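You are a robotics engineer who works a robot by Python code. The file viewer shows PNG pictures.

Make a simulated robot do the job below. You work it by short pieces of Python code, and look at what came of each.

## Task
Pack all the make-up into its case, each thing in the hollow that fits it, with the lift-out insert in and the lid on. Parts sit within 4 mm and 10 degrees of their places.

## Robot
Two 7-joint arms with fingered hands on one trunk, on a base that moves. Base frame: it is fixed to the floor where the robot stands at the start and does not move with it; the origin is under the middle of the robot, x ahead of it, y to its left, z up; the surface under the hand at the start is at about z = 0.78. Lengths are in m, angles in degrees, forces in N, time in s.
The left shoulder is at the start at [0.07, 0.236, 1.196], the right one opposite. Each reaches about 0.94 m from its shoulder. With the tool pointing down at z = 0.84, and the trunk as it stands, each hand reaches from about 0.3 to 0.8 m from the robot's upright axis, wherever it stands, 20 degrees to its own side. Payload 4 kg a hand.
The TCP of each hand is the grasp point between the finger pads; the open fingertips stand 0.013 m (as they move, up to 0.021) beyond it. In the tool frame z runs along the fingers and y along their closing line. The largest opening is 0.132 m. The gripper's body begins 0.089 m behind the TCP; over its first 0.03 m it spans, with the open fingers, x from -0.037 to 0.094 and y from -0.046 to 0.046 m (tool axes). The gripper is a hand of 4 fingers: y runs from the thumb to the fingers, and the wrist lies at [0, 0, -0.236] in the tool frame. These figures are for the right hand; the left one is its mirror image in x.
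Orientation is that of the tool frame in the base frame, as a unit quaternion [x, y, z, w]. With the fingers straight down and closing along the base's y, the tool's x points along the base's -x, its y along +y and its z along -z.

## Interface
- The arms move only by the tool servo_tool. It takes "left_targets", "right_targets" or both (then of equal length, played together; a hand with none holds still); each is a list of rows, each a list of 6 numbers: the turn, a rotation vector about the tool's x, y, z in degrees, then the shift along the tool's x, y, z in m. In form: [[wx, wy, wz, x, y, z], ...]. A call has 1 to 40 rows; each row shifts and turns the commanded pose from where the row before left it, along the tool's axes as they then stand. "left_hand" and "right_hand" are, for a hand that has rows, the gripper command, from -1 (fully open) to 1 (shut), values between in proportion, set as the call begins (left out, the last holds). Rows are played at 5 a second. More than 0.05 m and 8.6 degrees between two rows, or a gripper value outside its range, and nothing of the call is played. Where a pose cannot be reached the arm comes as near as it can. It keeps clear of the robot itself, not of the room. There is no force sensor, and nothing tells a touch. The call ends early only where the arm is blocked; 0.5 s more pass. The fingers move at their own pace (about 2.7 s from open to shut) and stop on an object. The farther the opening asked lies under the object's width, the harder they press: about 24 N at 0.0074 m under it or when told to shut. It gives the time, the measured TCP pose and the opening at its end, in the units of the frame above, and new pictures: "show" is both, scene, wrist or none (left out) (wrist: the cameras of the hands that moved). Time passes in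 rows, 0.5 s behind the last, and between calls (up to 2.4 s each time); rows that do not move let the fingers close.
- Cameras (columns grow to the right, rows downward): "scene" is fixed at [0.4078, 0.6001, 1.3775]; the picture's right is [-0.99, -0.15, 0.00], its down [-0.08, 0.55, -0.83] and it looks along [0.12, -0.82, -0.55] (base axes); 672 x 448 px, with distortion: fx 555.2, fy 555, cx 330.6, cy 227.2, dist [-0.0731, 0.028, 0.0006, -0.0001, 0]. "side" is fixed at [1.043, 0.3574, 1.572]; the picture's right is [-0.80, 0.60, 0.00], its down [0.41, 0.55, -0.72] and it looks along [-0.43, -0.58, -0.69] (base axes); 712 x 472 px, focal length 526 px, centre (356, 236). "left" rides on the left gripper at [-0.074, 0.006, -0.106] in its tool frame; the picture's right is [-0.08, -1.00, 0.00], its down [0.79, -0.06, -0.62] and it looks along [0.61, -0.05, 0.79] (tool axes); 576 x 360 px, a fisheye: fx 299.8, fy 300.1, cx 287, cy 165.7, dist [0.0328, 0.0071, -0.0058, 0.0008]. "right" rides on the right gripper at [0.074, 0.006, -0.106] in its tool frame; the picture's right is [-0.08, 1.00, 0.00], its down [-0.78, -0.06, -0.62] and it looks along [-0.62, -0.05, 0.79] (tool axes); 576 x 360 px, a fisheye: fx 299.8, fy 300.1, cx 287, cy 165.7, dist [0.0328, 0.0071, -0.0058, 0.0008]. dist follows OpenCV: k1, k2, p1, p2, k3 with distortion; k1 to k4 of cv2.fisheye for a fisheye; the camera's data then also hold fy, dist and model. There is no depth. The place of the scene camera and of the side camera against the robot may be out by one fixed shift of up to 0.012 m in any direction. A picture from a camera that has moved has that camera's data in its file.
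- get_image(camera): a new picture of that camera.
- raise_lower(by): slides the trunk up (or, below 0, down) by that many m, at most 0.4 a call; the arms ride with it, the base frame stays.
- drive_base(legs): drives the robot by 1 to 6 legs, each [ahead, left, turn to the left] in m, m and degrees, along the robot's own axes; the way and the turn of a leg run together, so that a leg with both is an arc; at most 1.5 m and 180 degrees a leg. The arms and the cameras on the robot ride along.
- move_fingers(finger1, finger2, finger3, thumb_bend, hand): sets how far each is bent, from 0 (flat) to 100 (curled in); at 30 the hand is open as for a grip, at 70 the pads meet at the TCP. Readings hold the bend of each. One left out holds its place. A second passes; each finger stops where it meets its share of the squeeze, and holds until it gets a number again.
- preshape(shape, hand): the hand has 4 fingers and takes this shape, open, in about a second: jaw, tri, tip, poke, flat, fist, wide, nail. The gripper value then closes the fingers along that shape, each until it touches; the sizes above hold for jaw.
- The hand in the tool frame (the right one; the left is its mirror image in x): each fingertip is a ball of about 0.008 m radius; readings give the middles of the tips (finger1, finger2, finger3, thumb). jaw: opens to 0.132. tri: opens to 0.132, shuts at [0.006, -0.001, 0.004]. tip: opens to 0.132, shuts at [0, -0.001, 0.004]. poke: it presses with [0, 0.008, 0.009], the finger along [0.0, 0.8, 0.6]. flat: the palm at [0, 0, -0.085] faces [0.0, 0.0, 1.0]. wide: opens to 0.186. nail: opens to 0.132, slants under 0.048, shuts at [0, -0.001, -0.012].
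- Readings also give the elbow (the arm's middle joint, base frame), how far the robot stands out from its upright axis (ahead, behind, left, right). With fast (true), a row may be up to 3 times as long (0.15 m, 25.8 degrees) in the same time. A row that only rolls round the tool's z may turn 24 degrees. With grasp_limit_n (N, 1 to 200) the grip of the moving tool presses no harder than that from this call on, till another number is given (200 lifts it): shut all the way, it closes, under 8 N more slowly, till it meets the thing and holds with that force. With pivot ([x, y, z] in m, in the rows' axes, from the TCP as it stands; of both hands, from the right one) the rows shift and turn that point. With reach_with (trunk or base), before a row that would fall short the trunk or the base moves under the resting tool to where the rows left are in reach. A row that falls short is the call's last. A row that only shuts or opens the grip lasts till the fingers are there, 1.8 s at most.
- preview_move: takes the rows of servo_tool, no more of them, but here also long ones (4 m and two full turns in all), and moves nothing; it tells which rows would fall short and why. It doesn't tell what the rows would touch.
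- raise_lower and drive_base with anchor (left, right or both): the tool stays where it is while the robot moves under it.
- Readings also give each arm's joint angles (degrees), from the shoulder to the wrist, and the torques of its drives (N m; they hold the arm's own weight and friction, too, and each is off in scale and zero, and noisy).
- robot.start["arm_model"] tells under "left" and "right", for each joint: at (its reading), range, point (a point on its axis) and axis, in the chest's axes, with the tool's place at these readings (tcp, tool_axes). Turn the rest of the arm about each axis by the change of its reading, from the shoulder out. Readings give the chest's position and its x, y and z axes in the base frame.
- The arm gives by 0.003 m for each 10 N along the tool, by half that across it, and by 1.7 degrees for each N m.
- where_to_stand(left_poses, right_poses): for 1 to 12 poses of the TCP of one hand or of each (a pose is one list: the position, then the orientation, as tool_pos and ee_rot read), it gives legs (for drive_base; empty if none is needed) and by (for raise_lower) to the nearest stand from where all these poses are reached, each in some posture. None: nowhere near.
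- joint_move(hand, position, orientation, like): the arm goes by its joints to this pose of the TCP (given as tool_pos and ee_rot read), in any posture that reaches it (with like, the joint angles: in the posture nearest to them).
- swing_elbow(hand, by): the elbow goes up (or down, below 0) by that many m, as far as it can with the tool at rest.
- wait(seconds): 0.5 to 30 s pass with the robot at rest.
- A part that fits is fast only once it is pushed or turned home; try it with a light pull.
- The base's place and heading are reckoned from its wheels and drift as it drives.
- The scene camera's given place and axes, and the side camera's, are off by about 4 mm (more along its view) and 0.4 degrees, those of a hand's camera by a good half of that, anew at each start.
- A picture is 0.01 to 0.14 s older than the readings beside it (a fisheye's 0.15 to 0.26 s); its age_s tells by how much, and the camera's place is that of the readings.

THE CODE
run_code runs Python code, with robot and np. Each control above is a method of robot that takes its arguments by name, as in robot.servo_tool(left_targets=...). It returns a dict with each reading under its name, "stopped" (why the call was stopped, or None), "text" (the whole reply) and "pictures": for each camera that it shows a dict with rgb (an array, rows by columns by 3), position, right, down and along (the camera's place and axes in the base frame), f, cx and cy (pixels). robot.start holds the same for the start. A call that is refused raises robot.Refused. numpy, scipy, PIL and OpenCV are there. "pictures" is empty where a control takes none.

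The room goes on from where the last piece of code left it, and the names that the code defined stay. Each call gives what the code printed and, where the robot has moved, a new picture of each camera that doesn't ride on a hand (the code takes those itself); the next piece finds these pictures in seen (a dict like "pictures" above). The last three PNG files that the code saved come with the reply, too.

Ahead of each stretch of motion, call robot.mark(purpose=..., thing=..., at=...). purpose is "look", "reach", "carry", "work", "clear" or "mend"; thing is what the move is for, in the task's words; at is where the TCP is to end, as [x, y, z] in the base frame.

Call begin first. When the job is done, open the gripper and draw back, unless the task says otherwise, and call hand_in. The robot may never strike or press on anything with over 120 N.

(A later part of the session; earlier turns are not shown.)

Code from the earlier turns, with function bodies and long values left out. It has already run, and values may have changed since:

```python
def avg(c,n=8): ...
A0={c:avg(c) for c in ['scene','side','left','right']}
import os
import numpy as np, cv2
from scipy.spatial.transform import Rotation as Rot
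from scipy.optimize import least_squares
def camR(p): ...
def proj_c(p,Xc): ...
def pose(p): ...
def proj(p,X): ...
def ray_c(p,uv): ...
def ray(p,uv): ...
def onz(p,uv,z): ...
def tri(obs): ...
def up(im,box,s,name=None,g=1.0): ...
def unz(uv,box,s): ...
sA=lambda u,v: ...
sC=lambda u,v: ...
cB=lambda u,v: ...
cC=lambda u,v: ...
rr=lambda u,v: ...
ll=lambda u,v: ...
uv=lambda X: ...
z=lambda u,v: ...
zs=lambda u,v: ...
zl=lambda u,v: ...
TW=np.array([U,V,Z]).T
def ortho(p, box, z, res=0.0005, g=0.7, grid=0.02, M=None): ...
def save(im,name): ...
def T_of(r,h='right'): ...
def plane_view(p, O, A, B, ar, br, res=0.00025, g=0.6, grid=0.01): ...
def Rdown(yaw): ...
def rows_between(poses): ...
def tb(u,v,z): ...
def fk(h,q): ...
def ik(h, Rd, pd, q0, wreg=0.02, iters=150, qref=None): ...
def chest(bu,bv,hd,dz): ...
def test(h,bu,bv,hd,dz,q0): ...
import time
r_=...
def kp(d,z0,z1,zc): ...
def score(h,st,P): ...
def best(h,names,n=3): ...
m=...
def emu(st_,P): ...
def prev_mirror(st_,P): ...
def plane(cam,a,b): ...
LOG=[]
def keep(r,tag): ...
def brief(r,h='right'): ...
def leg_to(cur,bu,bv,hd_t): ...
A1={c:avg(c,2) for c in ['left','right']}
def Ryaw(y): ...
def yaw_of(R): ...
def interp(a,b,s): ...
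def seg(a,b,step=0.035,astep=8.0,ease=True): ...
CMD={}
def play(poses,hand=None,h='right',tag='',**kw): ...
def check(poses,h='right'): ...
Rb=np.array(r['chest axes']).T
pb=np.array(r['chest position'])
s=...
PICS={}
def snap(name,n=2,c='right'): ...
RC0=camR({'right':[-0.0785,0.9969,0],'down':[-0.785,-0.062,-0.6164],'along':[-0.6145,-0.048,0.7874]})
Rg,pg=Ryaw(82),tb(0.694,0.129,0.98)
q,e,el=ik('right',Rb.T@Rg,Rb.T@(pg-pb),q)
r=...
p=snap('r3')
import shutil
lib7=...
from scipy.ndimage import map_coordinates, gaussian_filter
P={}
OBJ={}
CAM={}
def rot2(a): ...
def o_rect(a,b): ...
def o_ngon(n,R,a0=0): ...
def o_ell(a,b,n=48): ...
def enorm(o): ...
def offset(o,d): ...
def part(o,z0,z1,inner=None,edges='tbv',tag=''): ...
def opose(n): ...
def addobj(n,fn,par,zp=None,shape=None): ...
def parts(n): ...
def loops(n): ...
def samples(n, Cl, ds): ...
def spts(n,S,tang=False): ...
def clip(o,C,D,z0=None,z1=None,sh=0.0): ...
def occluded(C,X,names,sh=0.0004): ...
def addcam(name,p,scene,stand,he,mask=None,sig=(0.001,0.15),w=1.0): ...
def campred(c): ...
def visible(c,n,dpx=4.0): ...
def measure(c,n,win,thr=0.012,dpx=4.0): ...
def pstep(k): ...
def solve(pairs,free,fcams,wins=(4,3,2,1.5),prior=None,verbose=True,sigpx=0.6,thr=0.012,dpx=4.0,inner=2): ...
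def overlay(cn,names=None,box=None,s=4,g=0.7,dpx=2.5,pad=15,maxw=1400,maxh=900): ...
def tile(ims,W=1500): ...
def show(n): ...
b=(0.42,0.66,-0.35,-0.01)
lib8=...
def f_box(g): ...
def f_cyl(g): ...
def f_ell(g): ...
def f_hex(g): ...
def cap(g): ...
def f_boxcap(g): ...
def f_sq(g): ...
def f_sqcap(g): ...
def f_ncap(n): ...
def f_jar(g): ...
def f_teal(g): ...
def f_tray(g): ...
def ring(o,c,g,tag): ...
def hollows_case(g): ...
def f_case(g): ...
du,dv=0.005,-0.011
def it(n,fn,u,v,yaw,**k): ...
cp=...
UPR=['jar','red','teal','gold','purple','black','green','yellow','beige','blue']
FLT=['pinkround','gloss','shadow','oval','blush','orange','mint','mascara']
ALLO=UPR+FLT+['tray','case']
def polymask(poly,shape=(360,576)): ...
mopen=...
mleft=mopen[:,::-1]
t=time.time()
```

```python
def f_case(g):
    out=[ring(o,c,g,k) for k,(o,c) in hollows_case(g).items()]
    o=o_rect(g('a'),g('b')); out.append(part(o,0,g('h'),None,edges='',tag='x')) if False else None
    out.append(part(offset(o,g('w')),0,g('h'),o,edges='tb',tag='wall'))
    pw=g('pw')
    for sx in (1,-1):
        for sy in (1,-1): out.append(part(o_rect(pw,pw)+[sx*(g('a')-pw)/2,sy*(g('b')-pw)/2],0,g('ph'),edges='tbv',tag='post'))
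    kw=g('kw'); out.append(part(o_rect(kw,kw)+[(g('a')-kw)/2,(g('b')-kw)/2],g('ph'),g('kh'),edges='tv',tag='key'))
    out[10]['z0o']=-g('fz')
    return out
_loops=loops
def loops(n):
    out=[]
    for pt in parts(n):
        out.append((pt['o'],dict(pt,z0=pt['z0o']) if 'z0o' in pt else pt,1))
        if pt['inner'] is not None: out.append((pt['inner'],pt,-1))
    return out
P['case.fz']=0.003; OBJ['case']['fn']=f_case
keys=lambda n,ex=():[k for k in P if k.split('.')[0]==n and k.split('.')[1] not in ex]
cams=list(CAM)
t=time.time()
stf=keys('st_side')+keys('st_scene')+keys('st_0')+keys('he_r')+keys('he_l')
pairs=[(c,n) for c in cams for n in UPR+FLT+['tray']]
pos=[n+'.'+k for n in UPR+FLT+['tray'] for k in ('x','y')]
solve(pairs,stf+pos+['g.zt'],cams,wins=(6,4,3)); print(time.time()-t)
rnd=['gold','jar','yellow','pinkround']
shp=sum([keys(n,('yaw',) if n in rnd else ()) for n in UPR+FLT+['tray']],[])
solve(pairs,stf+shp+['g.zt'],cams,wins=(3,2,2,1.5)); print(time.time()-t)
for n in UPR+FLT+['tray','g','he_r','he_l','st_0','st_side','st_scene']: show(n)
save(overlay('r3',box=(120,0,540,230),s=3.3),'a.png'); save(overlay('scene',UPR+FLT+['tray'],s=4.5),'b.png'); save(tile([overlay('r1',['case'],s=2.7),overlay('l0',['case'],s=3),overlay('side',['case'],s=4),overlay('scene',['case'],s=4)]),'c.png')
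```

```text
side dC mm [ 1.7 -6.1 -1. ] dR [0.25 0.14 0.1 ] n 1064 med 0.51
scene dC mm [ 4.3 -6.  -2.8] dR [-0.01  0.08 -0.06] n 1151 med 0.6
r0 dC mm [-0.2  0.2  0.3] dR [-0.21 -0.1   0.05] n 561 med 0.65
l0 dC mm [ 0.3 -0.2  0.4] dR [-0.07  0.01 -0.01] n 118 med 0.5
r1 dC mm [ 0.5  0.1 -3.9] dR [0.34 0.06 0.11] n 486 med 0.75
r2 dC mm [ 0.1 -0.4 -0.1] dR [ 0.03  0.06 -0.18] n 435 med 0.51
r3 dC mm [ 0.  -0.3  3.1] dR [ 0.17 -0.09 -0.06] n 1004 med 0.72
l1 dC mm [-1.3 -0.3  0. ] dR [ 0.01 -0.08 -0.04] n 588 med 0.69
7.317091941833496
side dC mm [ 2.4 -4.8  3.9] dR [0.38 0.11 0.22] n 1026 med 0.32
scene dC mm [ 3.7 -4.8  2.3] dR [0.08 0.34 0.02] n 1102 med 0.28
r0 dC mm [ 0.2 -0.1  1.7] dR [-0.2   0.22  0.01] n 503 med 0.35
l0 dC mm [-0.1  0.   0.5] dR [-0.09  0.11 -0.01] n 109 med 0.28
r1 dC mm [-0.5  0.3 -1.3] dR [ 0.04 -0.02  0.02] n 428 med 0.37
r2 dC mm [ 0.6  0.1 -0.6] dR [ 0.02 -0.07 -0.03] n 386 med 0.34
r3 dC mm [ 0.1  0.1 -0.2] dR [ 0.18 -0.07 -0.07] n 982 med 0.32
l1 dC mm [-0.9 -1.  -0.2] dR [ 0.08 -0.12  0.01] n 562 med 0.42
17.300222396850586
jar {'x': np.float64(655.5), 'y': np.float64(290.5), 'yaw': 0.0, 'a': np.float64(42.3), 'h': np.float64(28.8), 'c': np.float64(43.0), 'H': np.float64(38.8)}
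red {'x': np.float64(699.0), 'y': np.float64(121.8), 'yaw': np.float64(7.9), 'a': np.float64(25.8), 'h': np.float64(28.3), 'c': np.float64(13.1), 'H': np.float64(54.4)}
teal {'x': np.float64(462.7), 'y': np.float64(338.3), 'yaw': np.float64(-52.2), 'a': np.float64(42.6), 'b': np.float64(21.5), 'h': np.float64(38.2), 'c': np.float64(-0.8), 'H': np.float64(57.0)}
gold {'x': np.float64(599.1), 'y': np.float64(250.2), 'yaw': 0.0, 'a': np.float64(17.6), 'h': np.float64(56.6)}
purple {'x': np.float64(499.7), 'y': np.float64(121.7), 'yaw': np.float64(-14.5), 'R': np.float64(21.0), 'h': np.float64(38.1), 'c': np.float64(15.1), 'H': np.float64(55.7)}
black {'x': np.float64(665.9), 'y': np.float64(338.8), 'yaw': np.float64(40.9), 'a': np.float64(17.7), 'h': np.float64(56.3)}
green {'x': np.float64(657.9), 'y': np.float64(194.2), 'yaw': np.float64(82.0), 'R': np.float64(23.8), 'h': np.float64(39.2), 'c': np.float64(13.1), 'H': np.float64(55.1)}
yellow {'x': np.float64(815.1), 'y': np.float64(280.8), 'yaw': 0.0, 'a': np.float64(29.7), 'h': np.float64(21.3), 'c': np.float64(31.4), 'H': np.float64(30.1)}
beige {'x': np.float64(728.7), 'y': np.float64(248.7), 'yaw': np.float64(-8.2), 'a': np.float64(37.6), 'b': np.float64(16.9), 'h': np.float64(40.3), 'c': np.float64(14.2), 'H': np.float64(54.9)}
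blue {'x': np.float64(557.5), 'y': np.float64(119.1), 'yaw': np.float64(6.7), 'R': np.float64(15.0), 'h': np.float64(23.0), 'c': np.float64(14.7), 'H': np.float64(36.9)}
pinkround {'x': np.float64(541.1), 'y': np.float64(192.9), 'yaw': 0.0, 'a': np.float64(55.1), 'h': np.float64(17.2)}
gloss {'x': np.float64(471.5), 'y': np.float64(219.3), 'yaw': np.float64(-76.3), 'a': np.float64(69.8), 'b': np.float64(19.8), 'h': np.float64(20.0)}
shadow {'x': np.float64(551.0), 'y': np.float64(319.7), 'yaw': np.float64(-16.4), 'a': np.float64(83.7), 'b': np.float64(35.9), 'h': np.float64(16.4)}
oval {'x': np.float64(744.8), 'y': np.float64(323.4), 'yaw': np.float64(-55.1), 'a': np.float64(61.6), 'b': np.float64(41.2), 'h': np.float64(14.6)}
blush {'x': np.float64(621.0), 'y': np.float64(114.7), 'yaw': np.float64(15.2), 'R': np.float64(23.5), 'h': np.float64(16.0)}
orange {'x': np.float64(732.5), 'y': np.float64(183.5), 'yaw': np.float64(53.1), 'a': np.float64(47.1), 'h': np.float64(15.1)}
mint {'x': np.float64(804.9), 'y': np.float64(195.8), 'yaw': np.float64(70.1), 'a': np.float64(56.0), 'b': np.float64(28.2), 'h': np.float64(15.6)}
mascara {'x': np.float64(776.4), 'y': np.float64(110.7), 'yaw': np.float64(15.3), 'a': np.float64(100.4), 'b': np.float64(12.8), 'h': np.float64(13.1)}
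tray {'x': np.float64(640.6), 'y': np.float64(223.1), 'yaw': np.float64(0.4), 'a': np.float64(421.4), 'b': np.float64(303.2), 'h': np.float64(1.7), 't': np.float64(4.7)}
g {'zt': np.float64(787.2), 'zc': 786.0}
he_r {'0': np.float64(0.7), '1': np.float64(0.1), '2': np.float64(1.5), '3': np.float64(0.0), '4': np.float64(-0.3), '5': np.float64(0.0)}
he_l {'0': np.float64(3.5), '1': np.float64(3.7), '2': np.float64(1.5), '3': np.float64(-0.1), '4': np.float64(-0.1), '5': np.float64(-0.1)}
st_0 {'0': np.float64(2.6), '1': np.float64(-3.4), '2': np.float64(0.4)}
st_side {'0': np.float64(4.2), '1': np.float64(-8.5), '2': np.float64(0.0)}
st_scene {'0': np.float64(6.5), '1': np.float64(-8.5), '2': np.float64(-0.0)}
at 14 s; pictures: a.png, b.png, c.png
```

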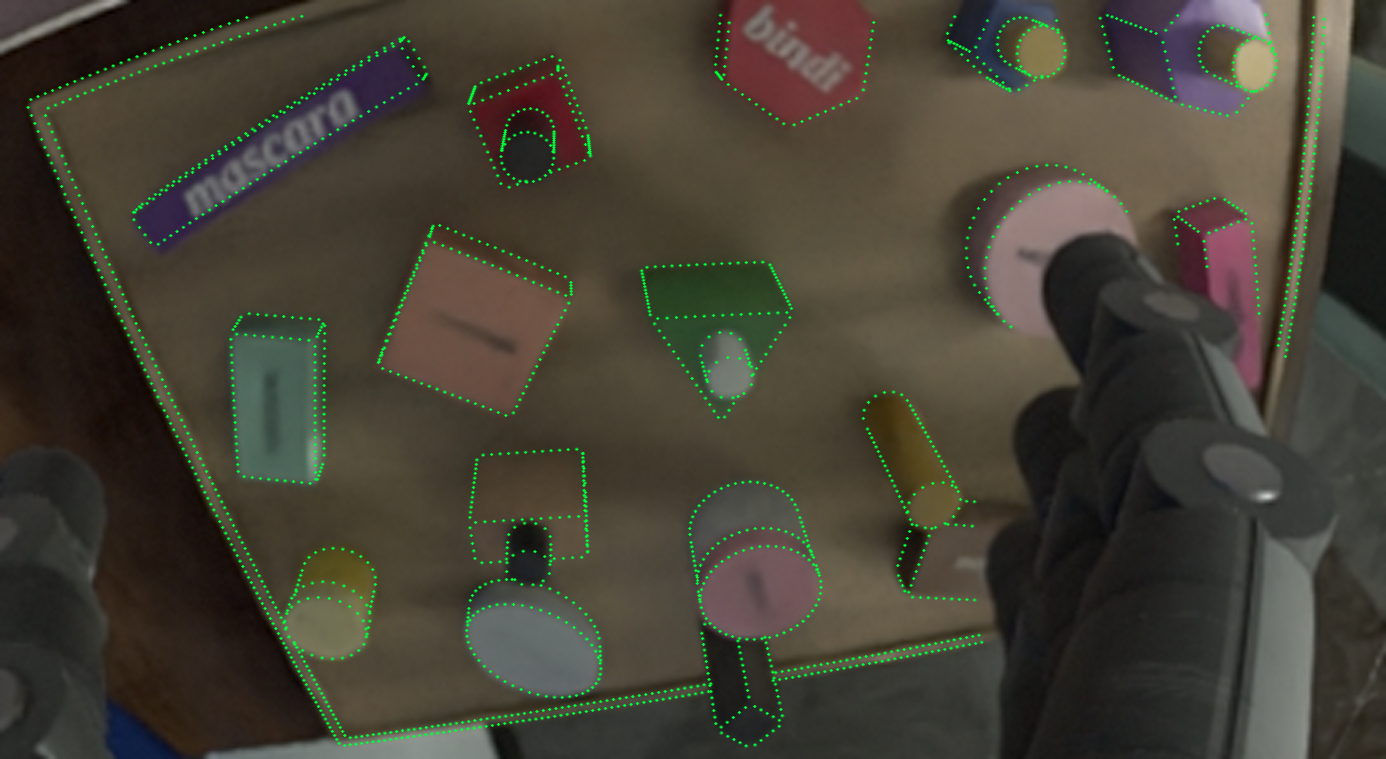

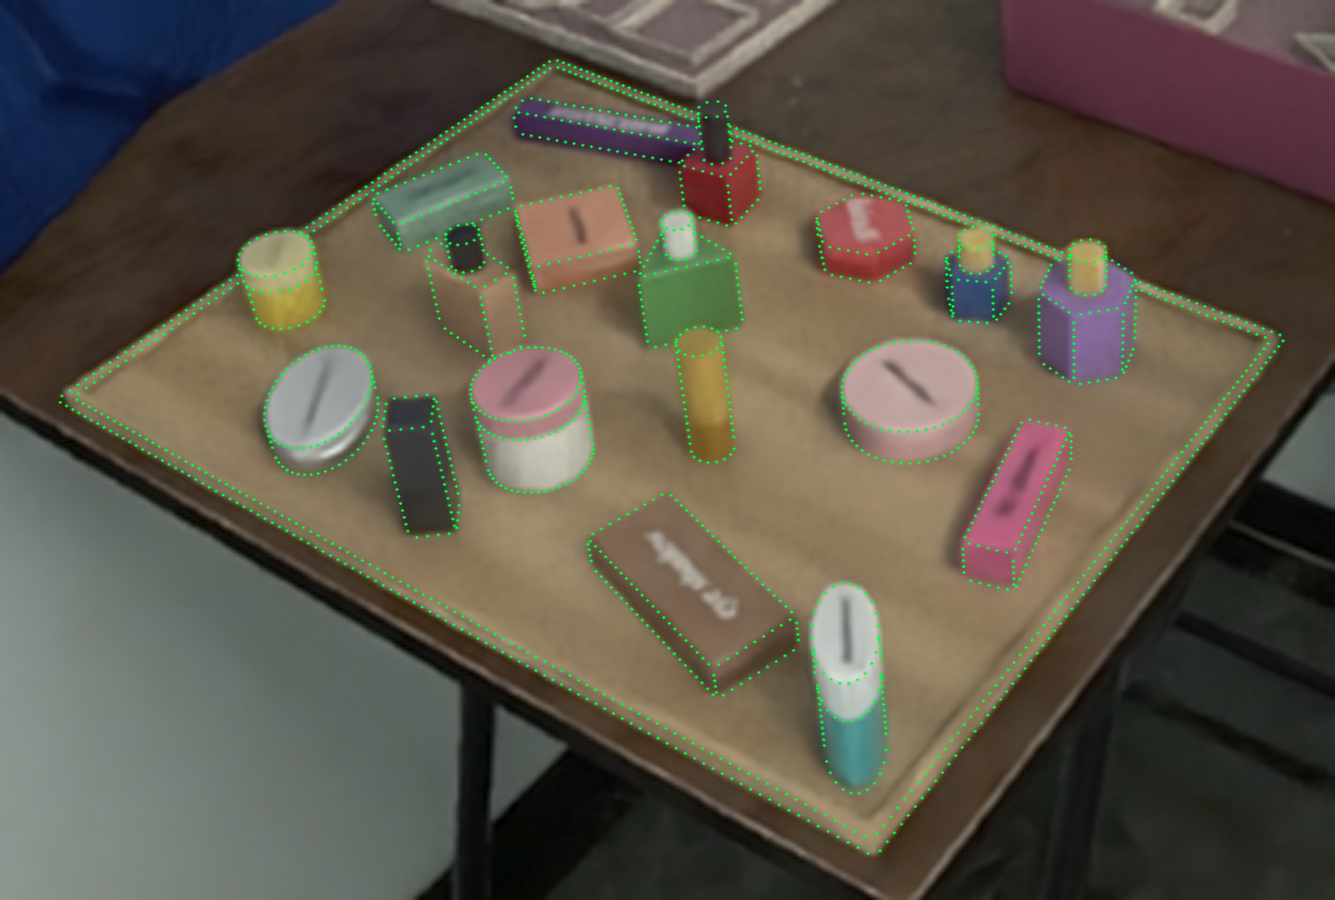

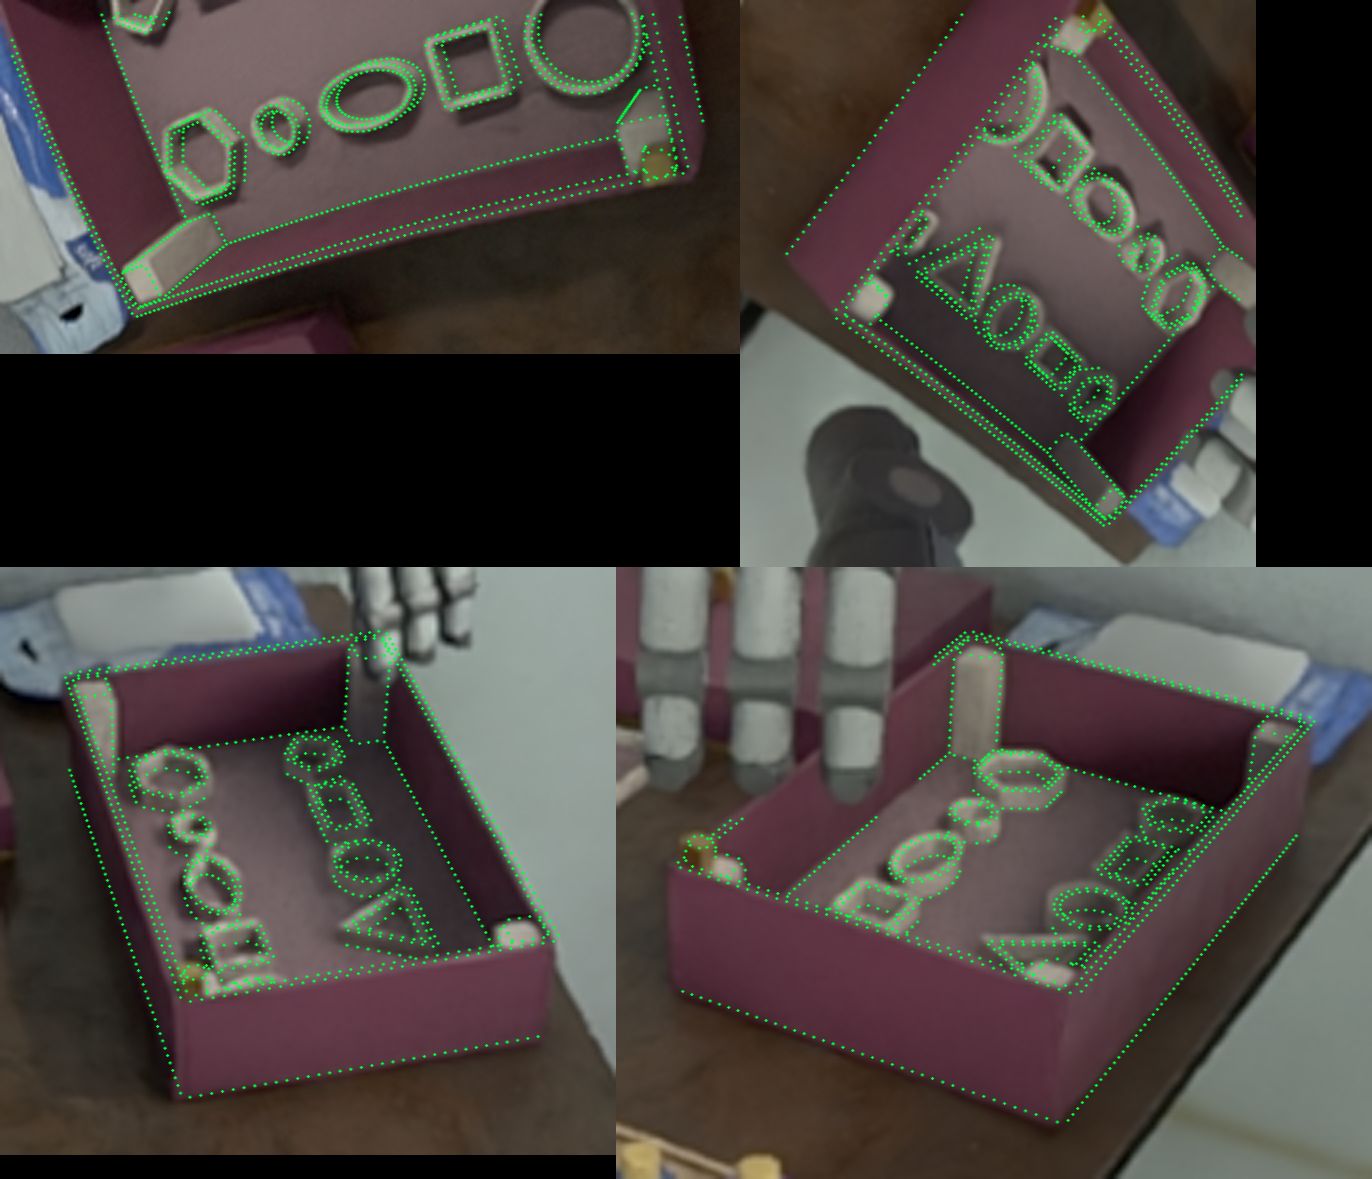

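```python
def show(n):
    print(n,{k.split('.')[1]:round(float(v)*(1 if pstep(k)>1e-3 else 1000),1) for k,v in P.items() if k.split('.')[0]==n})
cpairs=[(c,'case') for c in ['side','scene','r0','l0','r1','r2','l1']]
solve(cpairs,['case.x','case.y','case.yaw','g.zc','case.a','case.b','case.h','case.ph','case.kh','case.hr'],[],wins=(4,3,2),dpx=3)
allfree=stf+shp+['g.zt','g.zc']+['case.'+k for k in 'x y yaw a b h ph kh hr pw kw w fz'.split()]
solve(pairs+cpairs,allfree,cams,wins=(2,2,1.5),dpx=3)
for n in ['case','g','he_r','red']: show(n)
save(tile([overlay('r1',['case'],s=2.7),overlay('l0',['case'],s=3),overlay('side',['case'],s=4),overlay('scene',['case'],s=4)]),'c.png')
# finger tips seen by the hand camera
def toolcam():
    h=np.array([P['he_r.%d'%k] for k in range(6)])
    return RC0@Rot.from_rotvec(np.radians(h[3:])).as_matrix(), np.array([0.074,0.006,-0.107])+RC0@h[:3]
def tips_overlay(p,tips,Rc,Cc,s=5):
    c={k:p[k] for k in ('f','fy','cx','cy','dist','model')}; c['R'],c['C']=Rc,Cc; ims=[]
    for t_ in tips:
        t_=np.array(t_); d=t_-Cc; L=np.linalg.norm(d); d/=L; a=np.cross(d,[0,0,1]); a/=np.linalg.norm(a); b=np.cross(d,a)
        an=np.linspace(0,2*np.pi,40); q=proj(c,t_+0.008*(np.outer(np.cos(an),a)+np.outer(np.sin(an),b))); q0=proj(c,t_)[0].astype(int)
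        box=(q0[0]-35,q0[1]-35,q0[0]+35,q0[1]+35); im=up(p['rgbf'],box,s,g=0.5)
        for x in (q-np.array(box[:2])+0.5)*s-0.5: cv2.circle(im,(int(round(x[0])),int(round(x[1]))),1,(0,255,0),-1)
        ims.append(im)
    return ims
save(tile(tips_overlay(PICS['r3'],LOG[-1]['right_fingertips'],RC0,np.array([0.074,0.006,-0.107]))+tips_overlay(PICS['r3'],LOG[-1]['right_fingertips'],*toolcam())),'a.png')
```

```text
side dC mm [ 3.6 -2.1  8.3] dR [0.35 0.2  0.23] n 2080 med 0.3
scene dC mm [ 1.5 -2.4  5.6] dR [0.13 0.23 0.  ] n 2227 med 0.28
r0 dC mm [ 0.2 -0.6 -1.1] dR [ 0.16  0.12 -0.03] n 1509 med 0.35
l0 dC mm [-0.2  0.4  0.1] dR [0.09 0.06 0.03] n 925 med 0.36
r1 dC mm [-0.6 -0.1 -0.2] dR [0.01 0.08 0.02] n 1305 med 0.33
r2 dC mm [ 0.9 -0.5  0.3] dR [0.05 0.02 0.04] n 1109 med 0.36
r3 dC mm [-0.6 -0.2  0.4] dR [ 0.19 -0.23 -0.06] n 1338 med 0.3
l1 dC mm [-0.4 -0.9  0.4] dR [ 0.02  0.02 -0.04] n 1108 med 0.42
case {'x': 541.4, 'y': -190.7, 'yaw': -0.8, 'a': 198.2, 'b': 295.7, 'w': 4.7, 'h': 65.2, 'pw': 20.6, 'ph': 59.9, 'kw': 11.3, 'kh': 77.4, 't': 3.0, 'hr': 12.2, 'jar': 47.0, 'red': 29.0, 'teala': 47.0, 'tealb': 25.0, 'gold': 20.0, 'purple': 22.5, 'black': 20.0, 'green': 27.0, 'yellow': 33.0, 'beigea': 39.0, 'beigeb': 21.0, 'blue': 17.0, 'jarx': 47.0, 'blackx': -47.0, 'jary': 110.0, 'blacky': 110.0, 'redx': 47.0, 'greenx': -47.0, 'redy': 55.0, 'greeny': 55.0, 'tealx': 47.0, 'yellowx': -47.0, 'tealy': 0.0, 'yellowy': 0.0, 'goldx': 47.0, 'beigex': -47.0, 'goldy': -55.0, 'beigey': -55.0, 'purplex': 47.0, 'bluex': -47.0, 'purpley': -110.0, 'bluey': -110.0, 'fz': 4.5}
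g {'zt': 784.2, 'zc': 783.9}
he_r {'0': -2.3, '1': -1.1, '2': 1.9, '3': -0.2, '4': 0.1, '5': 0.2}
red {'x': 700.3, 'y': 122.1, 'yaw': 8.1, 'a': 26.0, 'h': 28.0, 'c': 13.2, 'H': 54.3}
at 14 s; pictures: c.png, a.png
```

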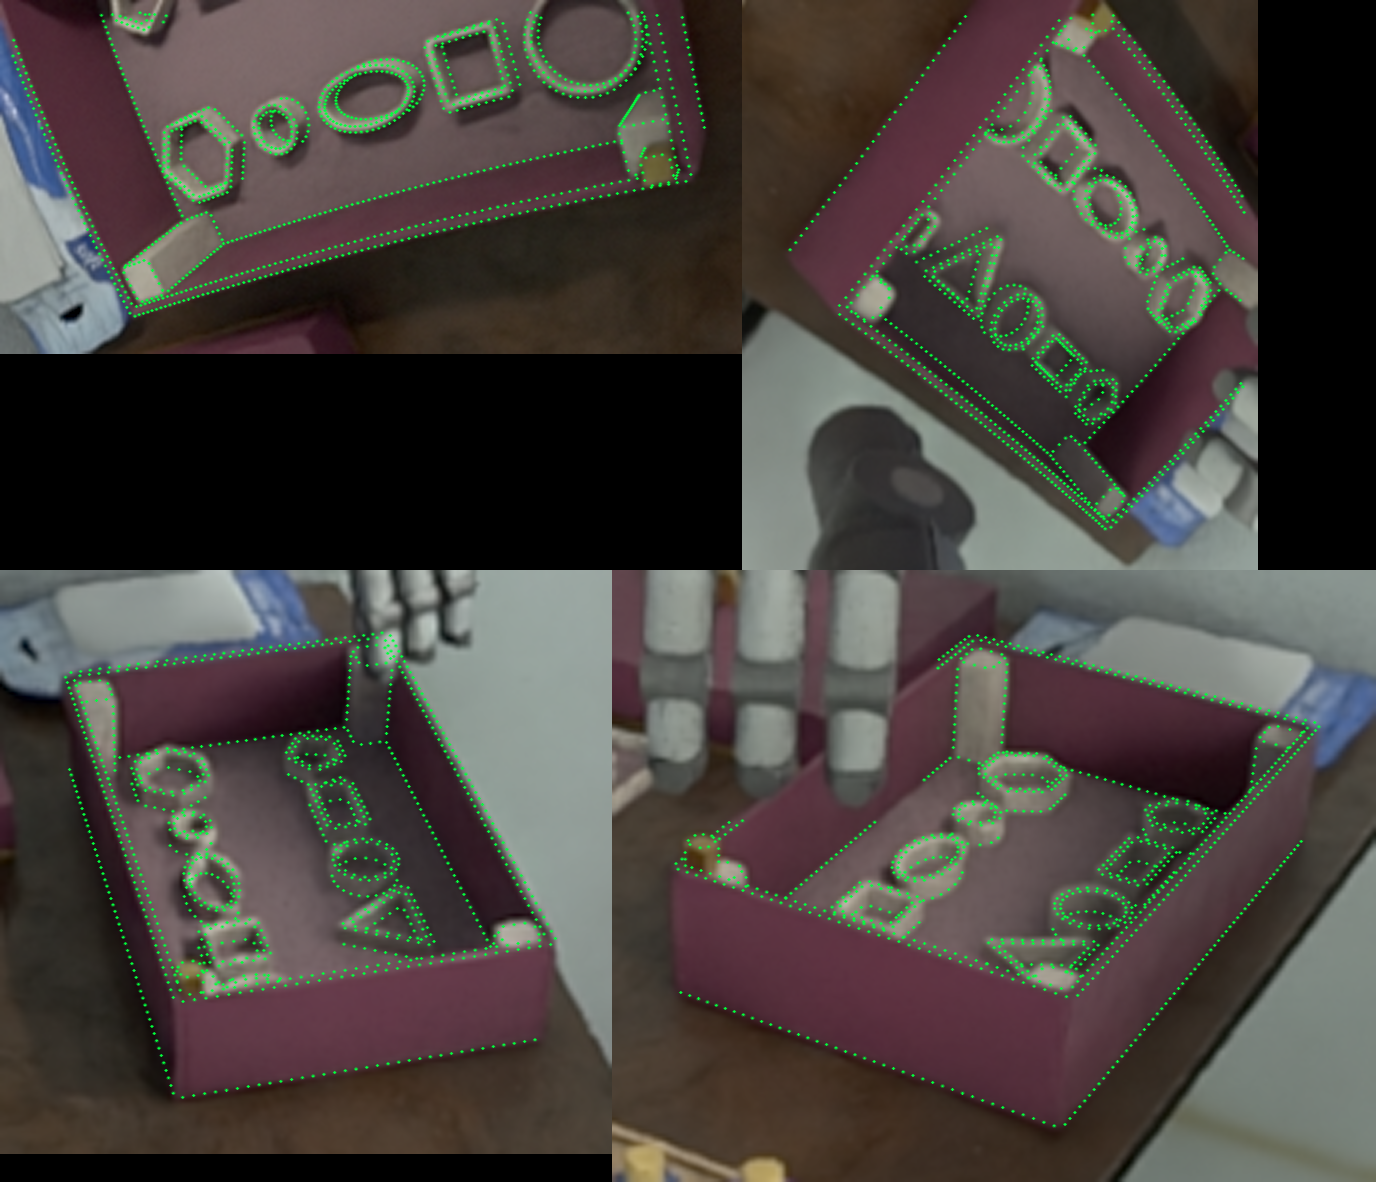

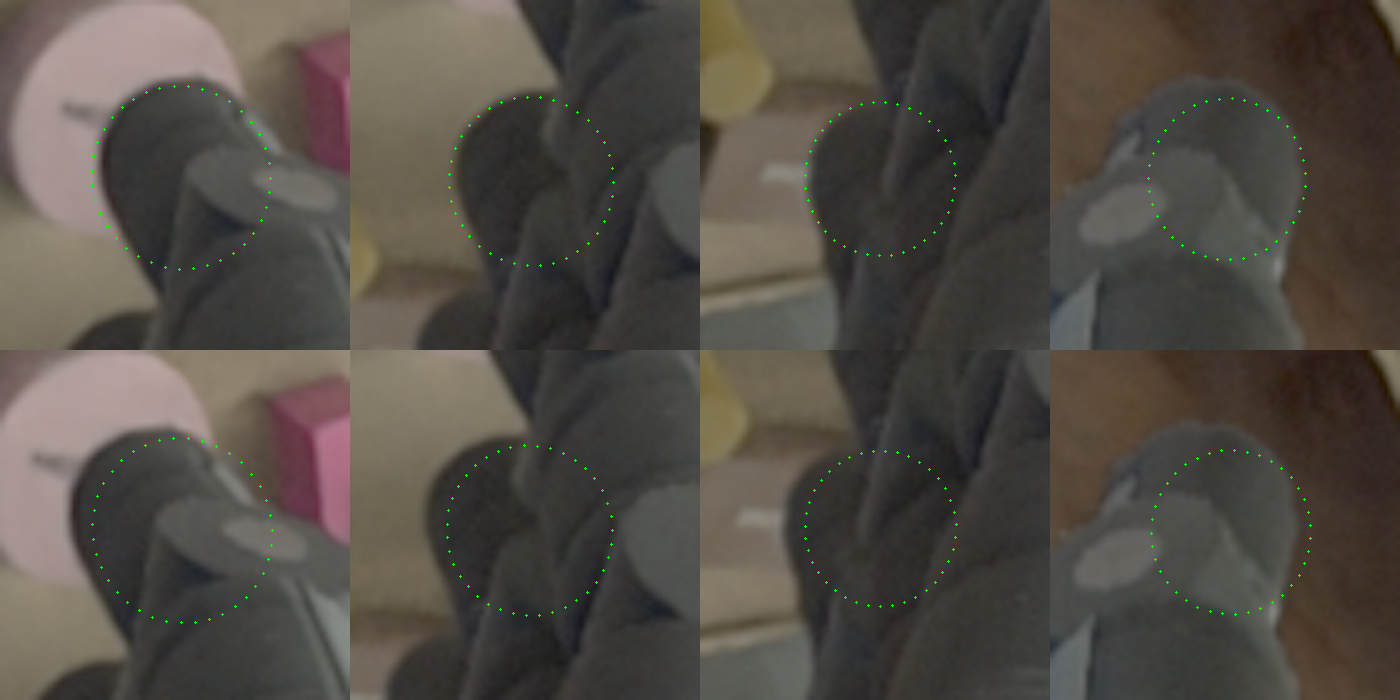

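```python
def gv(w): return float(np.clip(1-2*w/0.132,-1,1))
def mark(purpose,thing,pose): robot.mark(purpose=purpose,thing=thing,at=[float(x) for x in pose[1]])
tgt=(Ryaw(98),tb(0.6995,0.122,0.868))
ps=seg(CMD['right'],tgt,0.016); print(len(ps),check(ps))
mark('reach','red nail polish',tgt)
r=play(ps,hand=gv(0.044),tag='pre red'); print(r['right_fingertips'],r['right_bend'])
p=snap('red_pre'); up(p['rgbf'],(0,0,576,360),2.5,'a.png',0.7)
Rc,Cc=RC0,np.array([0.074,0.006,-0.107]); pc={k:p[k] for k in ('f','fy','cx','cy','dist','model','rgbf','rgb')}; pc['R'],pc['C']=Rc,Cc
E=np.eye(3)
save(np.hstack([plane_view(pc,E[0]*0.0,E[1],E[2],(-0.08,-0.0),(-0.11,0.04),res=0.0002),plane_view(pc,0.023*E[0],E[1],E[2],(0.0,0.08),(-0.11,0.04),res=0.0002)]),'b.png')
```

```text
9 every row is in reach
pre red t=16.7 read-cmd mm [ 0.4 -0.5  0. ] deg [ 0.05 -0.25 -0.01] open 0.044 q [98.2, 28.8, -122.7, 92.8, -60.7, 5.7, -39.5] chest z 1.2877
{"right joints allow a turn about the tool's z of": [220.0, -140.0]}
[[0.0222, 0.0293, 0.0056], [0.0001, 0.0286, 0.0045], [-0.0226, 0.0287, 0.0052], [0.0, -0.0308, 0.0028]] [57.0, 57.0, 57.0, 56.0]
red_pre cam in read tool [  72.8    5.8 -104.9] in cmd tool [  73.8    5.6 -104.6] rot [ 0.08 -0.22 -0.04]
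at 17 s; pictures: scene, side, a.png, b.png
```

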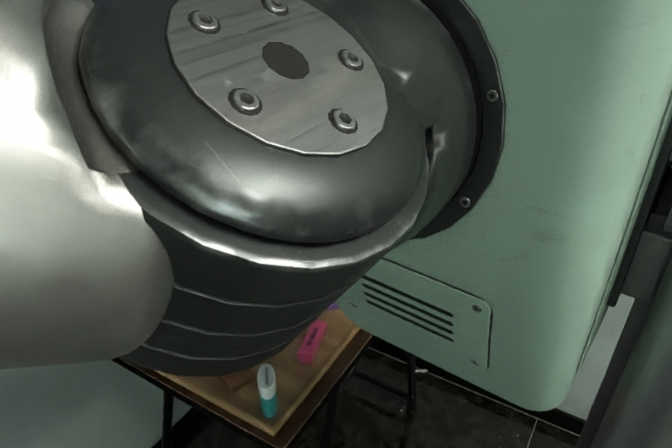

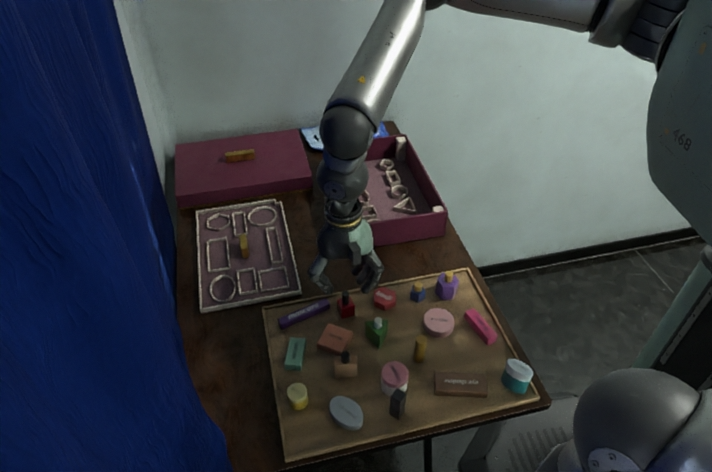

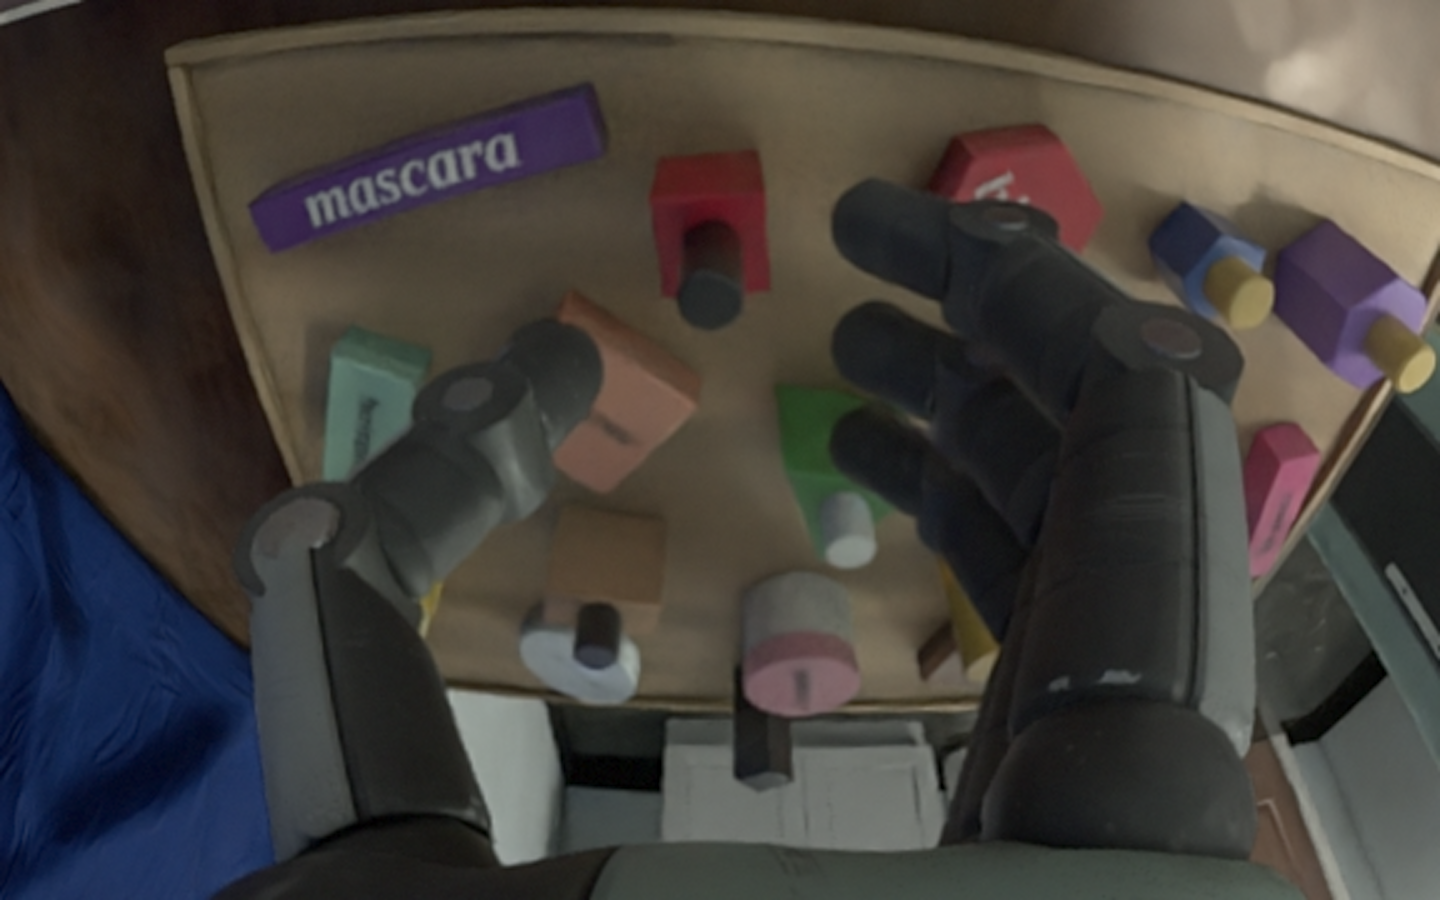

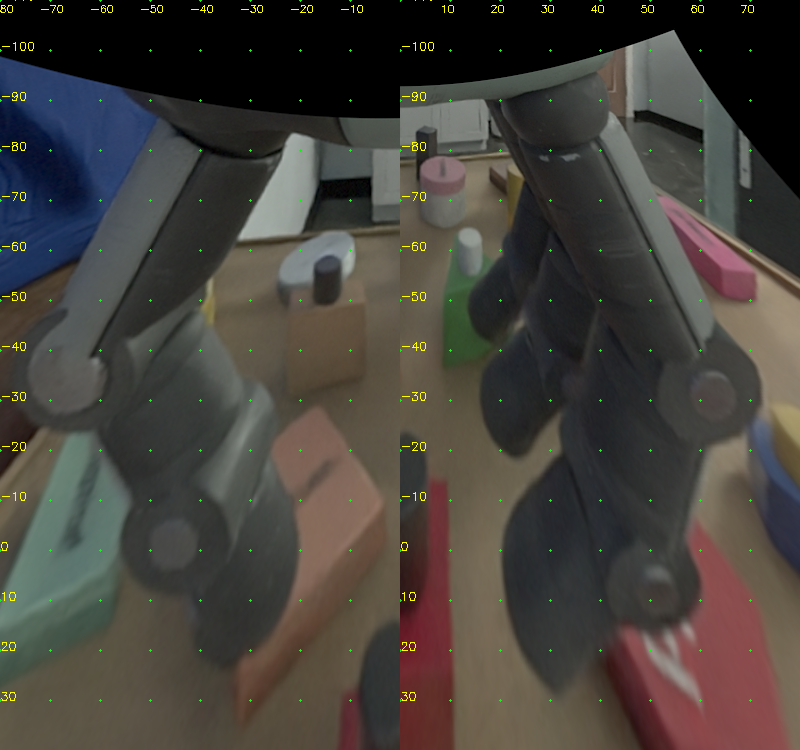

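```python
lib9=r'''
HM={'f':np.array([[74,60.4,-49.4,71,-18],[29,52,-44.4,43,-12.3],[8,47,-42.5,29.5,-11.5]])/1000,
    't':np.array([[75,57,-47.4,69.7,-17.6],[53,56,-47,54,-13],[31,55.3,-46.6,37.4,-16.8],[10,53,-45.5,23,-17]])/1000}
def hand_caps(tips):
    caps=[]
    for i,t_ in enumerate(np.array(tips)):
        T=HM['f' if i<3 else 't'][::-1]; s=1 if i<3 else -1; y=s*t_[1]
        a=[np.interp(y,T[:,0],T[:,k]) for k in range(1,5)]; x=[0.023,0,-0.023,0][i]
        mcp=np.array([x,s*0.029,-0.093]); pip=np.array([x,s*a[0],a[1]]); dip=np.array([x,s*a[2],a[3]])
        rr=(0.0105,0.0095,0.0083) if i<3 else (0.012,0.011,0.0098)
        caps+=[(mcp,pip,rr[0]),(pip,dip,rr[1]),(dip,t_,rr[2])]
    return caps
def hand_spheres(tips,n=6):
    return np.array([np.r_[a+(b-a)*s,r] for a,b,r in hand_caps(tips) for s in np.linspace(0,1,n)])
CT=np.array([0.074,0.006,-0.107])
_RAYS=None
def hand_mask(p,tips,mg=0.0022):
    global _RAYS
    if _RAYS is None:
        yy,xx=np.mgrid[0:360,0:576]; _RAYS=(ray_c(p,np.c_[xx.ravel(),yy.ravel()])@RC0.T).astype(np.float32)
    m=np.zeros(len(_RAYS),bool)
    for s in hand_spheres(tips,9):
        d=s[:3]-CT; L=np.linalg.norm(d); m|=(_RAYS@(d/L).astype(np.float32))>np.sqrt(1-((s[3]+mg)/L)**2)
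    m=m.reshape(360,576); m[330:]=True; return m
def tool_of(c):
    R=c['R']@RCT.T; return R,c['C']-R@CTT
RCT,CTT=RC0.copy(),CT.copy()
'''
open('lib9.py','w').write(lib9); exec(lib9)
STAND='A'
def reg(name,scene):
    p=PICS[name]; return addcam(name,p,scene,STAND,'r',hand_mask(p,p['read']['right_fingertips']))
c=reg('red_pre',ALLO)
solve([('red_pre',n) for n in UPR+FLT],[],['red_pre'],wins=(6,4,3,2))
HEP={'he_r.%d'%k:(0,0.0008 if k<3 else 0.2) for k in range(6)}
cams=list(CAM); pairs=[(c,n) for c in cams for n in UPR+FLT]
shp=sum([keys(n,('yaw',) if n in rnd else ()) for n in UPR+FLT],[])
allfree=stf+shp+['g.zt','g.zc']+['case.'+k for k in 'x y yaw a b h ph kh hr pw kw w fz'.split()]
solve(pairs+cpairs,allfree,cams,wins=(2,2,1.5),dpx=3,prior=HEP)
for n in ['case','g','he_r','red','mascara','blue','purple']: show(n)
im=overlay('red_pre',UPR+FLT,box=(0,0,576,360),s=2.5); mk=cv2.resize(CAM['red_pre']['mask'].astype(np.uint8),im.shape[1::-1]); im[cv2.Canny(mk*255,50,100)>0]=(255,0,0); save(im,'a.png')
Rt_,pt_=tool_of(CAM['red_pre']); print('tool by picture',pt_,yaw_of(TW@Rt_),Rt_[:,2],'red in tool',(opose('red')[1]+[0,0,0.046]-pt_)@Rt_*1000)
```

```text
red_pre dC mm [-3.5 -2.4 -0.1] dR [ 0.26 -0.21  0.02] n 772 med 0.4
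side dC mm [4.2 0.2 9.2] dR [0.11 0.25 0.22] n 1609 med 0.32
scene dC mm [-0.1 -0.3  6.7] dR [-0.03  0.08  0.02] n 1710 med 0.29
r0 dC mm [ 0.5 -0.4 -0.7] dR [ 0.12  0.03 -0.05] n 1201 med 0.3
l0 dC mm [-0.5  0.3  1.3] dR [ 0.2  -0.1  -0.01] n 813 med 0.46
r1 dC mm [-0.9 -0.1 -0.3] dR [-0.04  0.03  0.01] n 1103 med 0.32
r2 dC mm [ 0.4 -0.3  0.4] dR [ 0.   -0.05  0.02] n 950 med 0.34
r3 dC mm [1.5 0.8 0.3] dR [ 0.05 -0.04 -0.04] n 910 med 0.28
l1 dC mm [ 0.2 -0.2 -0.9] dR [-0.12  0.23 -0.  ] n 830 med 0.37
red_pre dC mm [-1.4 -1.1 -0.5] dR [ 0.02 -0.07  0.02] n 1035 med 0.29
case {'x': 541.0, 'y': -191.0, 'yaw': -0.7, 'a': 199.2, 'b': 297.0, 'w': 4.7, 'h': 64.8, 'pw': 20.6, 'ph': 59.7, 'kw': 11.3, 'kh': 77.0, 't': 3.0, 'hr': 12.6, 'jar': 47.0, 'red': 29.0, 'teala': 47.0, 'tealb': 25.0, 'gold': 20.0, 'purple': 22.5, 'black': 20.0, 'green': 27.0, 'yellow': 33.0, 'beigea': 39.0, 'beigeb': 21.0, 'blue': 17.0, 'jarx': 47.0, 'blackx': -47.0, 'jary': 110.0, 'blacky': 110.0, 'redx': 47.0, 'greenx': -47.0, 'redy': 55.0, 'greeny': 55.0, 'tealx': 47.0, 'yellowx': -47.0, 'tealy': 0.0, 'yellowy': 0.0, 'goldx': 47.0, 'beigex': -47.0, 'goldy': -55.0, 'beigey': -55.0, 'purplex': 47.0, 'bluex': -47.0, 'purpley': -110.0, 'bluey': -110.0, 'fz': 5.1}
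g {'zt': 783.7, 'zc': 785.9}
he_r {'0': -0.5, '1': -0.3, '2': 0.5, '3': -0.2, '4': -0.1, '5': 0.0}
red {'x': 700.7, 'y': 122.8, 'yaw': 8.2, 'a': 26.0, 'h': 29.1, 'c': 13.4, 'H': 55.5}
mascara {'x': 779.4, 'y': 111.8, 'yaw': 15.8, 'a': 101.5, 'b': 12.8, 'h': 14.2}
blue {'x': 556.9, 'y': 120.0, 'yaw': 8.1, 'R': 15.1, 'h': 23.5, 'c': 15.3, 'H': 37.6}
purple {'x': 498.2, 'y': 122.5, 'yaw': -15.6, 'R': 21.2, 'h': 38.2, 'c': 15.2, 'H': 56.5}
tool by picture [0.699 0.122 0.865] 97.99955741882766 [ 0.002  0.008 -1.   ] red in tool [-0.261 -1.454 35.341]
at 17 s; pictures: a.png
```

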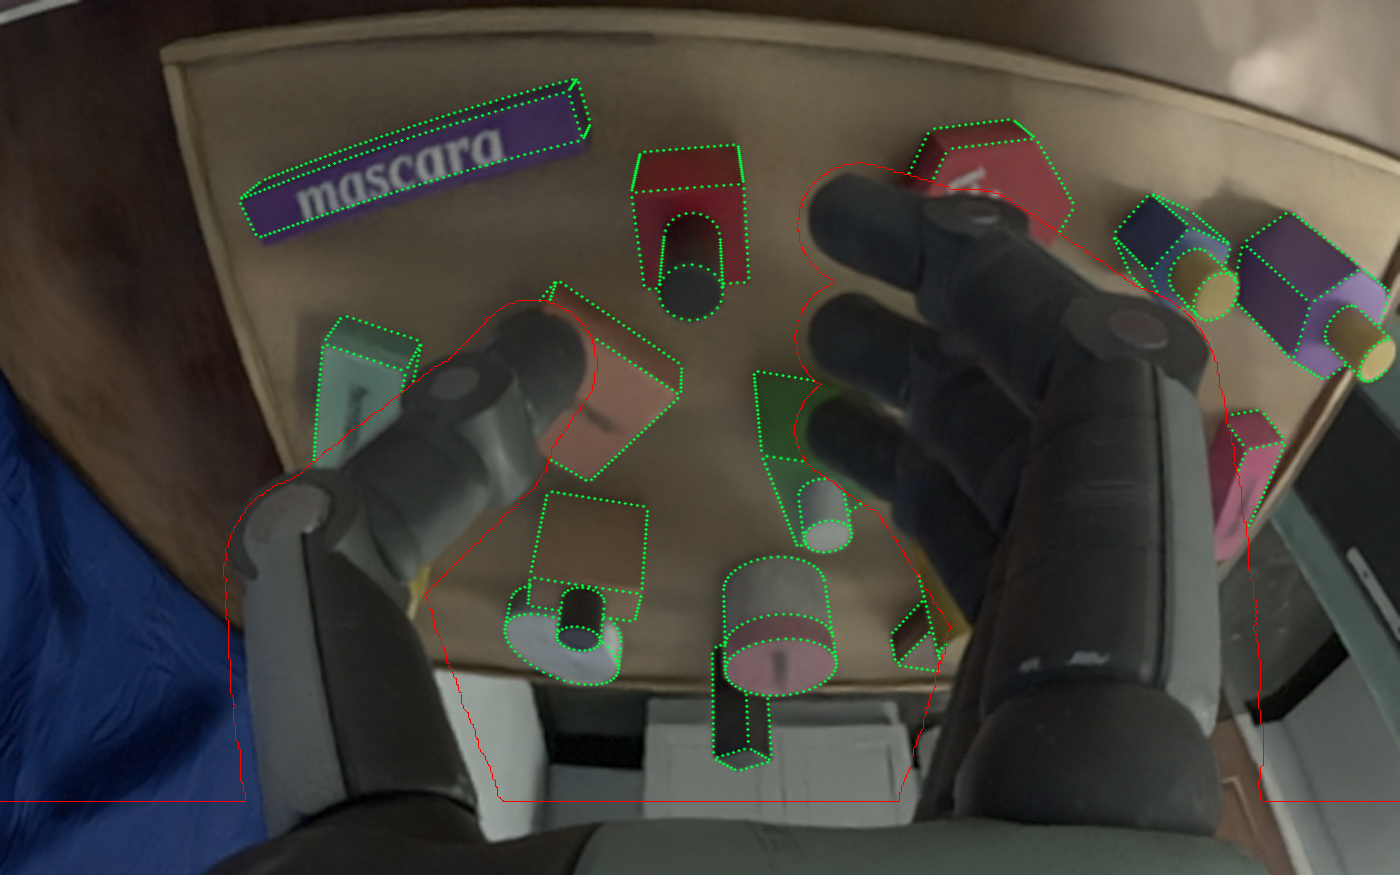

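```python
def tip_edges(name,Rc,Cc,rf,rt,win=4):
    p=PICS[name]; c=dict(CAM[name]); c['R'],c['C']=Rc,Cc; out=[]
    for i,t_ in enumerate(np.array(p['read']['right_fingertips'])):
        d=t_-Cc; L=np.linalg.norm(d); d/=L; a=np.array([0,1.,0])*(-1 if i<3 else 1); a-=d*(a@d); a/=np.linalg.norm(a); b=np.cross(d,a)*(1 if i<3 else -1)
        if b[0]<0: b=-b
        lo,hi=((-5,80) if abs(t_[1])>0.06 else (-45,80)) if i<3 else (-10,80)
        for an in np.radians(np.arange(lo,hi,6)):
            e=np.cos(an)*a+np.sin(an)*b; q=proj(c,t_+(rf if i<3 else rt)*e)[0]; n=q-proj(c,t_)[0]; n/=np.linalg.norm(n)
            ss=np.arange(-win,win+.01,.25); G=q+ss[:,None]*n
            pr=np.stack([map_coordinates(c['img'][...,k],[G[:,1],G[:,0]],order=1) for k in range(3)],-1)
            g=np.linalg.norm(pr[4:]-pr[:-4],axis=1); j=g.argmax()
            if g[j]>0.035 and 0<j<len(g)-1: out.append((name,i,t_,q+n*ss[2+j]))
    return out
Ed=sum([tip_edges(n,RC0,CT,0.008,0.009) for n in ['r0','r1','r2','r3','red_pre']],[])
def resid(x,full=False):
    Rc=RC0@Rot.from_rotvec(np.radians(x[3:6])).as_matrix(); Cc=CT+RC0@x[:3]/1000
    D=ray_c(PICS['r3'],np.array([e[3] for e in Ed]))@Rc.T; T=np.array([e[2] for e in Ed]); I=np.array([e[1] for e in Ed])
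    r=np.linalg.norm(np.cross(D,T-Cc),axis=1)*1000-np.where(I<3,x[6],x[7])
    if full: return r,I
    return np.r_[r/0.8,x[:3]/2,x[3:6]/0.2,(x[6]-8)/0.5,(x[7]-9)/1]
s=least_squares(resid,[0,0,0,0,0,0,8,9],loss='soft_l1'); print(s.x,np.sqrt(np.diag(np.linalg.inv(s.jac.T@s.jac))))
r_,I=resid(s.x,True); N=np.array([e[0] for e in Ed])
for n in ['r0','r1','r2','r3','red_pre']: print(n,[(int((m:=(N==n)&(I==i)).sum()),round(float(np.median(r_[m])),2) if m.any() else None) for i in range(4)])
Rc=RC0@Rot.from_rotvec(np.radians(s.x[3:6])).as_matrix(); Cc=CT+RC0@s.x[:3]/1000; print(Cc*1000)
save(tile(tips_overlay(PICS['r3'],PICS['r3']['read']['right_fingertips'],Rc,Cc)+tips_overlay(PICS['red_pre'],PICS['red_pre']['read']['right_fingertips'],Rc,Cc)),'a.png')
```

```text
Traceback (most recent call last):
  File "code24", line 15, in <module>
    Ed=sum([tip_edges(n,RC0,CT,0.008,0.009) for n in ['r0','r1','r2','r3','red_pre']],[])
            ~~~~~~~~~^^^^^^^^^^^^^^^^^^^^^^
  File "code24", line 4, in tip_edges
    for i,t_ in enumerate(np.array(p['read']['right_fingertips'])):
                                   ~^^^^^^^^
KeyError: 'read'
at 17 s; pictures: none, as the robot has not moved
```

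```python
PICS['r0']['read']=PICS['r1']['read']={'right_fingertips':robot.start['right_fingertips']}
Ed=sum([tip_edges(n,RC0,CT,0.008,0.009) for n in ['r0','r1','r2','r3','red_pre']],[])
def resid(x,full=False):
    Rc=RC0@Rot.from_rotvec(np.radians(x[3:6])).as_matrix(); Cc=CT+RC0@x[:3]/1000
    D=ray_c(PICS['r3'],np.array([e[3] for e in Ed]))@Rc.T; T=np.array([e[2] for e in Ed]); I=np.array([e[1] for e in Ed])
    r=np.linalg.norm(np.cross(D,T-Cc),axis=1)*1000-np.where(I<3,x[6],x[7])
    if full: return r,I
    return np.r_[r/0.8,x[:3]/2,x[3:6]/0.2,(x[6]-8)/0.5,(x[7]-9)/1]
s=least_squares(resid,[0,0,0,0,0,0,8,9],loss='soft_l1'); print(s.x,np.sqrt(np.diag(np.linalg.inv(s.jac.T@s.jac))))
r_,I=resid(s.x,True); N=np.array([e[0] for e in Ed])
for n in ['r0','r1','r2','r3','red_pre']: print(n,[(int((m:=(N==n)&(I==i)).sum()),round(float(np.median(r_[m])),2) if m.any() else None) for i in range(4)])
Rc=RC0@Rot.from_rotvec(np.radians(s.x[3:6])).as_matrix(); Cc=CT+RC0@s.x[:3]/1000; print(Cc*1000)
save(tile(tips_overlay(PICS['r3'],PICS['r3']['read']['right_fingertips'],Rc,Cc)+tips_overlay(PICS['red_pre'],PICS['red_pre']['read']['right_fingertips'],Rc,Cc)),'a.png')
```

```text
[-0.547 -0.236  3.73   0.027  0.653  0.316  8.052 10.922] [0.786 0.496 0.586 0.187 0.31  0.211 0.311 0.561]
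r0 [(0, None), (15, -0.0), (15, 0.15), (6, 0.01)]
r1 [(10, 0.21), (15, -0.02), (6, 0.38), (0, None)]
r2 [(6, 0.18), (12, 0.05), (1, 0.31), (14, -0.29)]
r3 [(15, -0.16), (15, -0.09), (13, -0.13), (3, -0.56)]
red_pre [(20, 0.17), (16, -0.23), (11, -0.29), (15, 0.74)]
[  71.936    5.29  -103.917]
at 17 s; pictures: a.png
```

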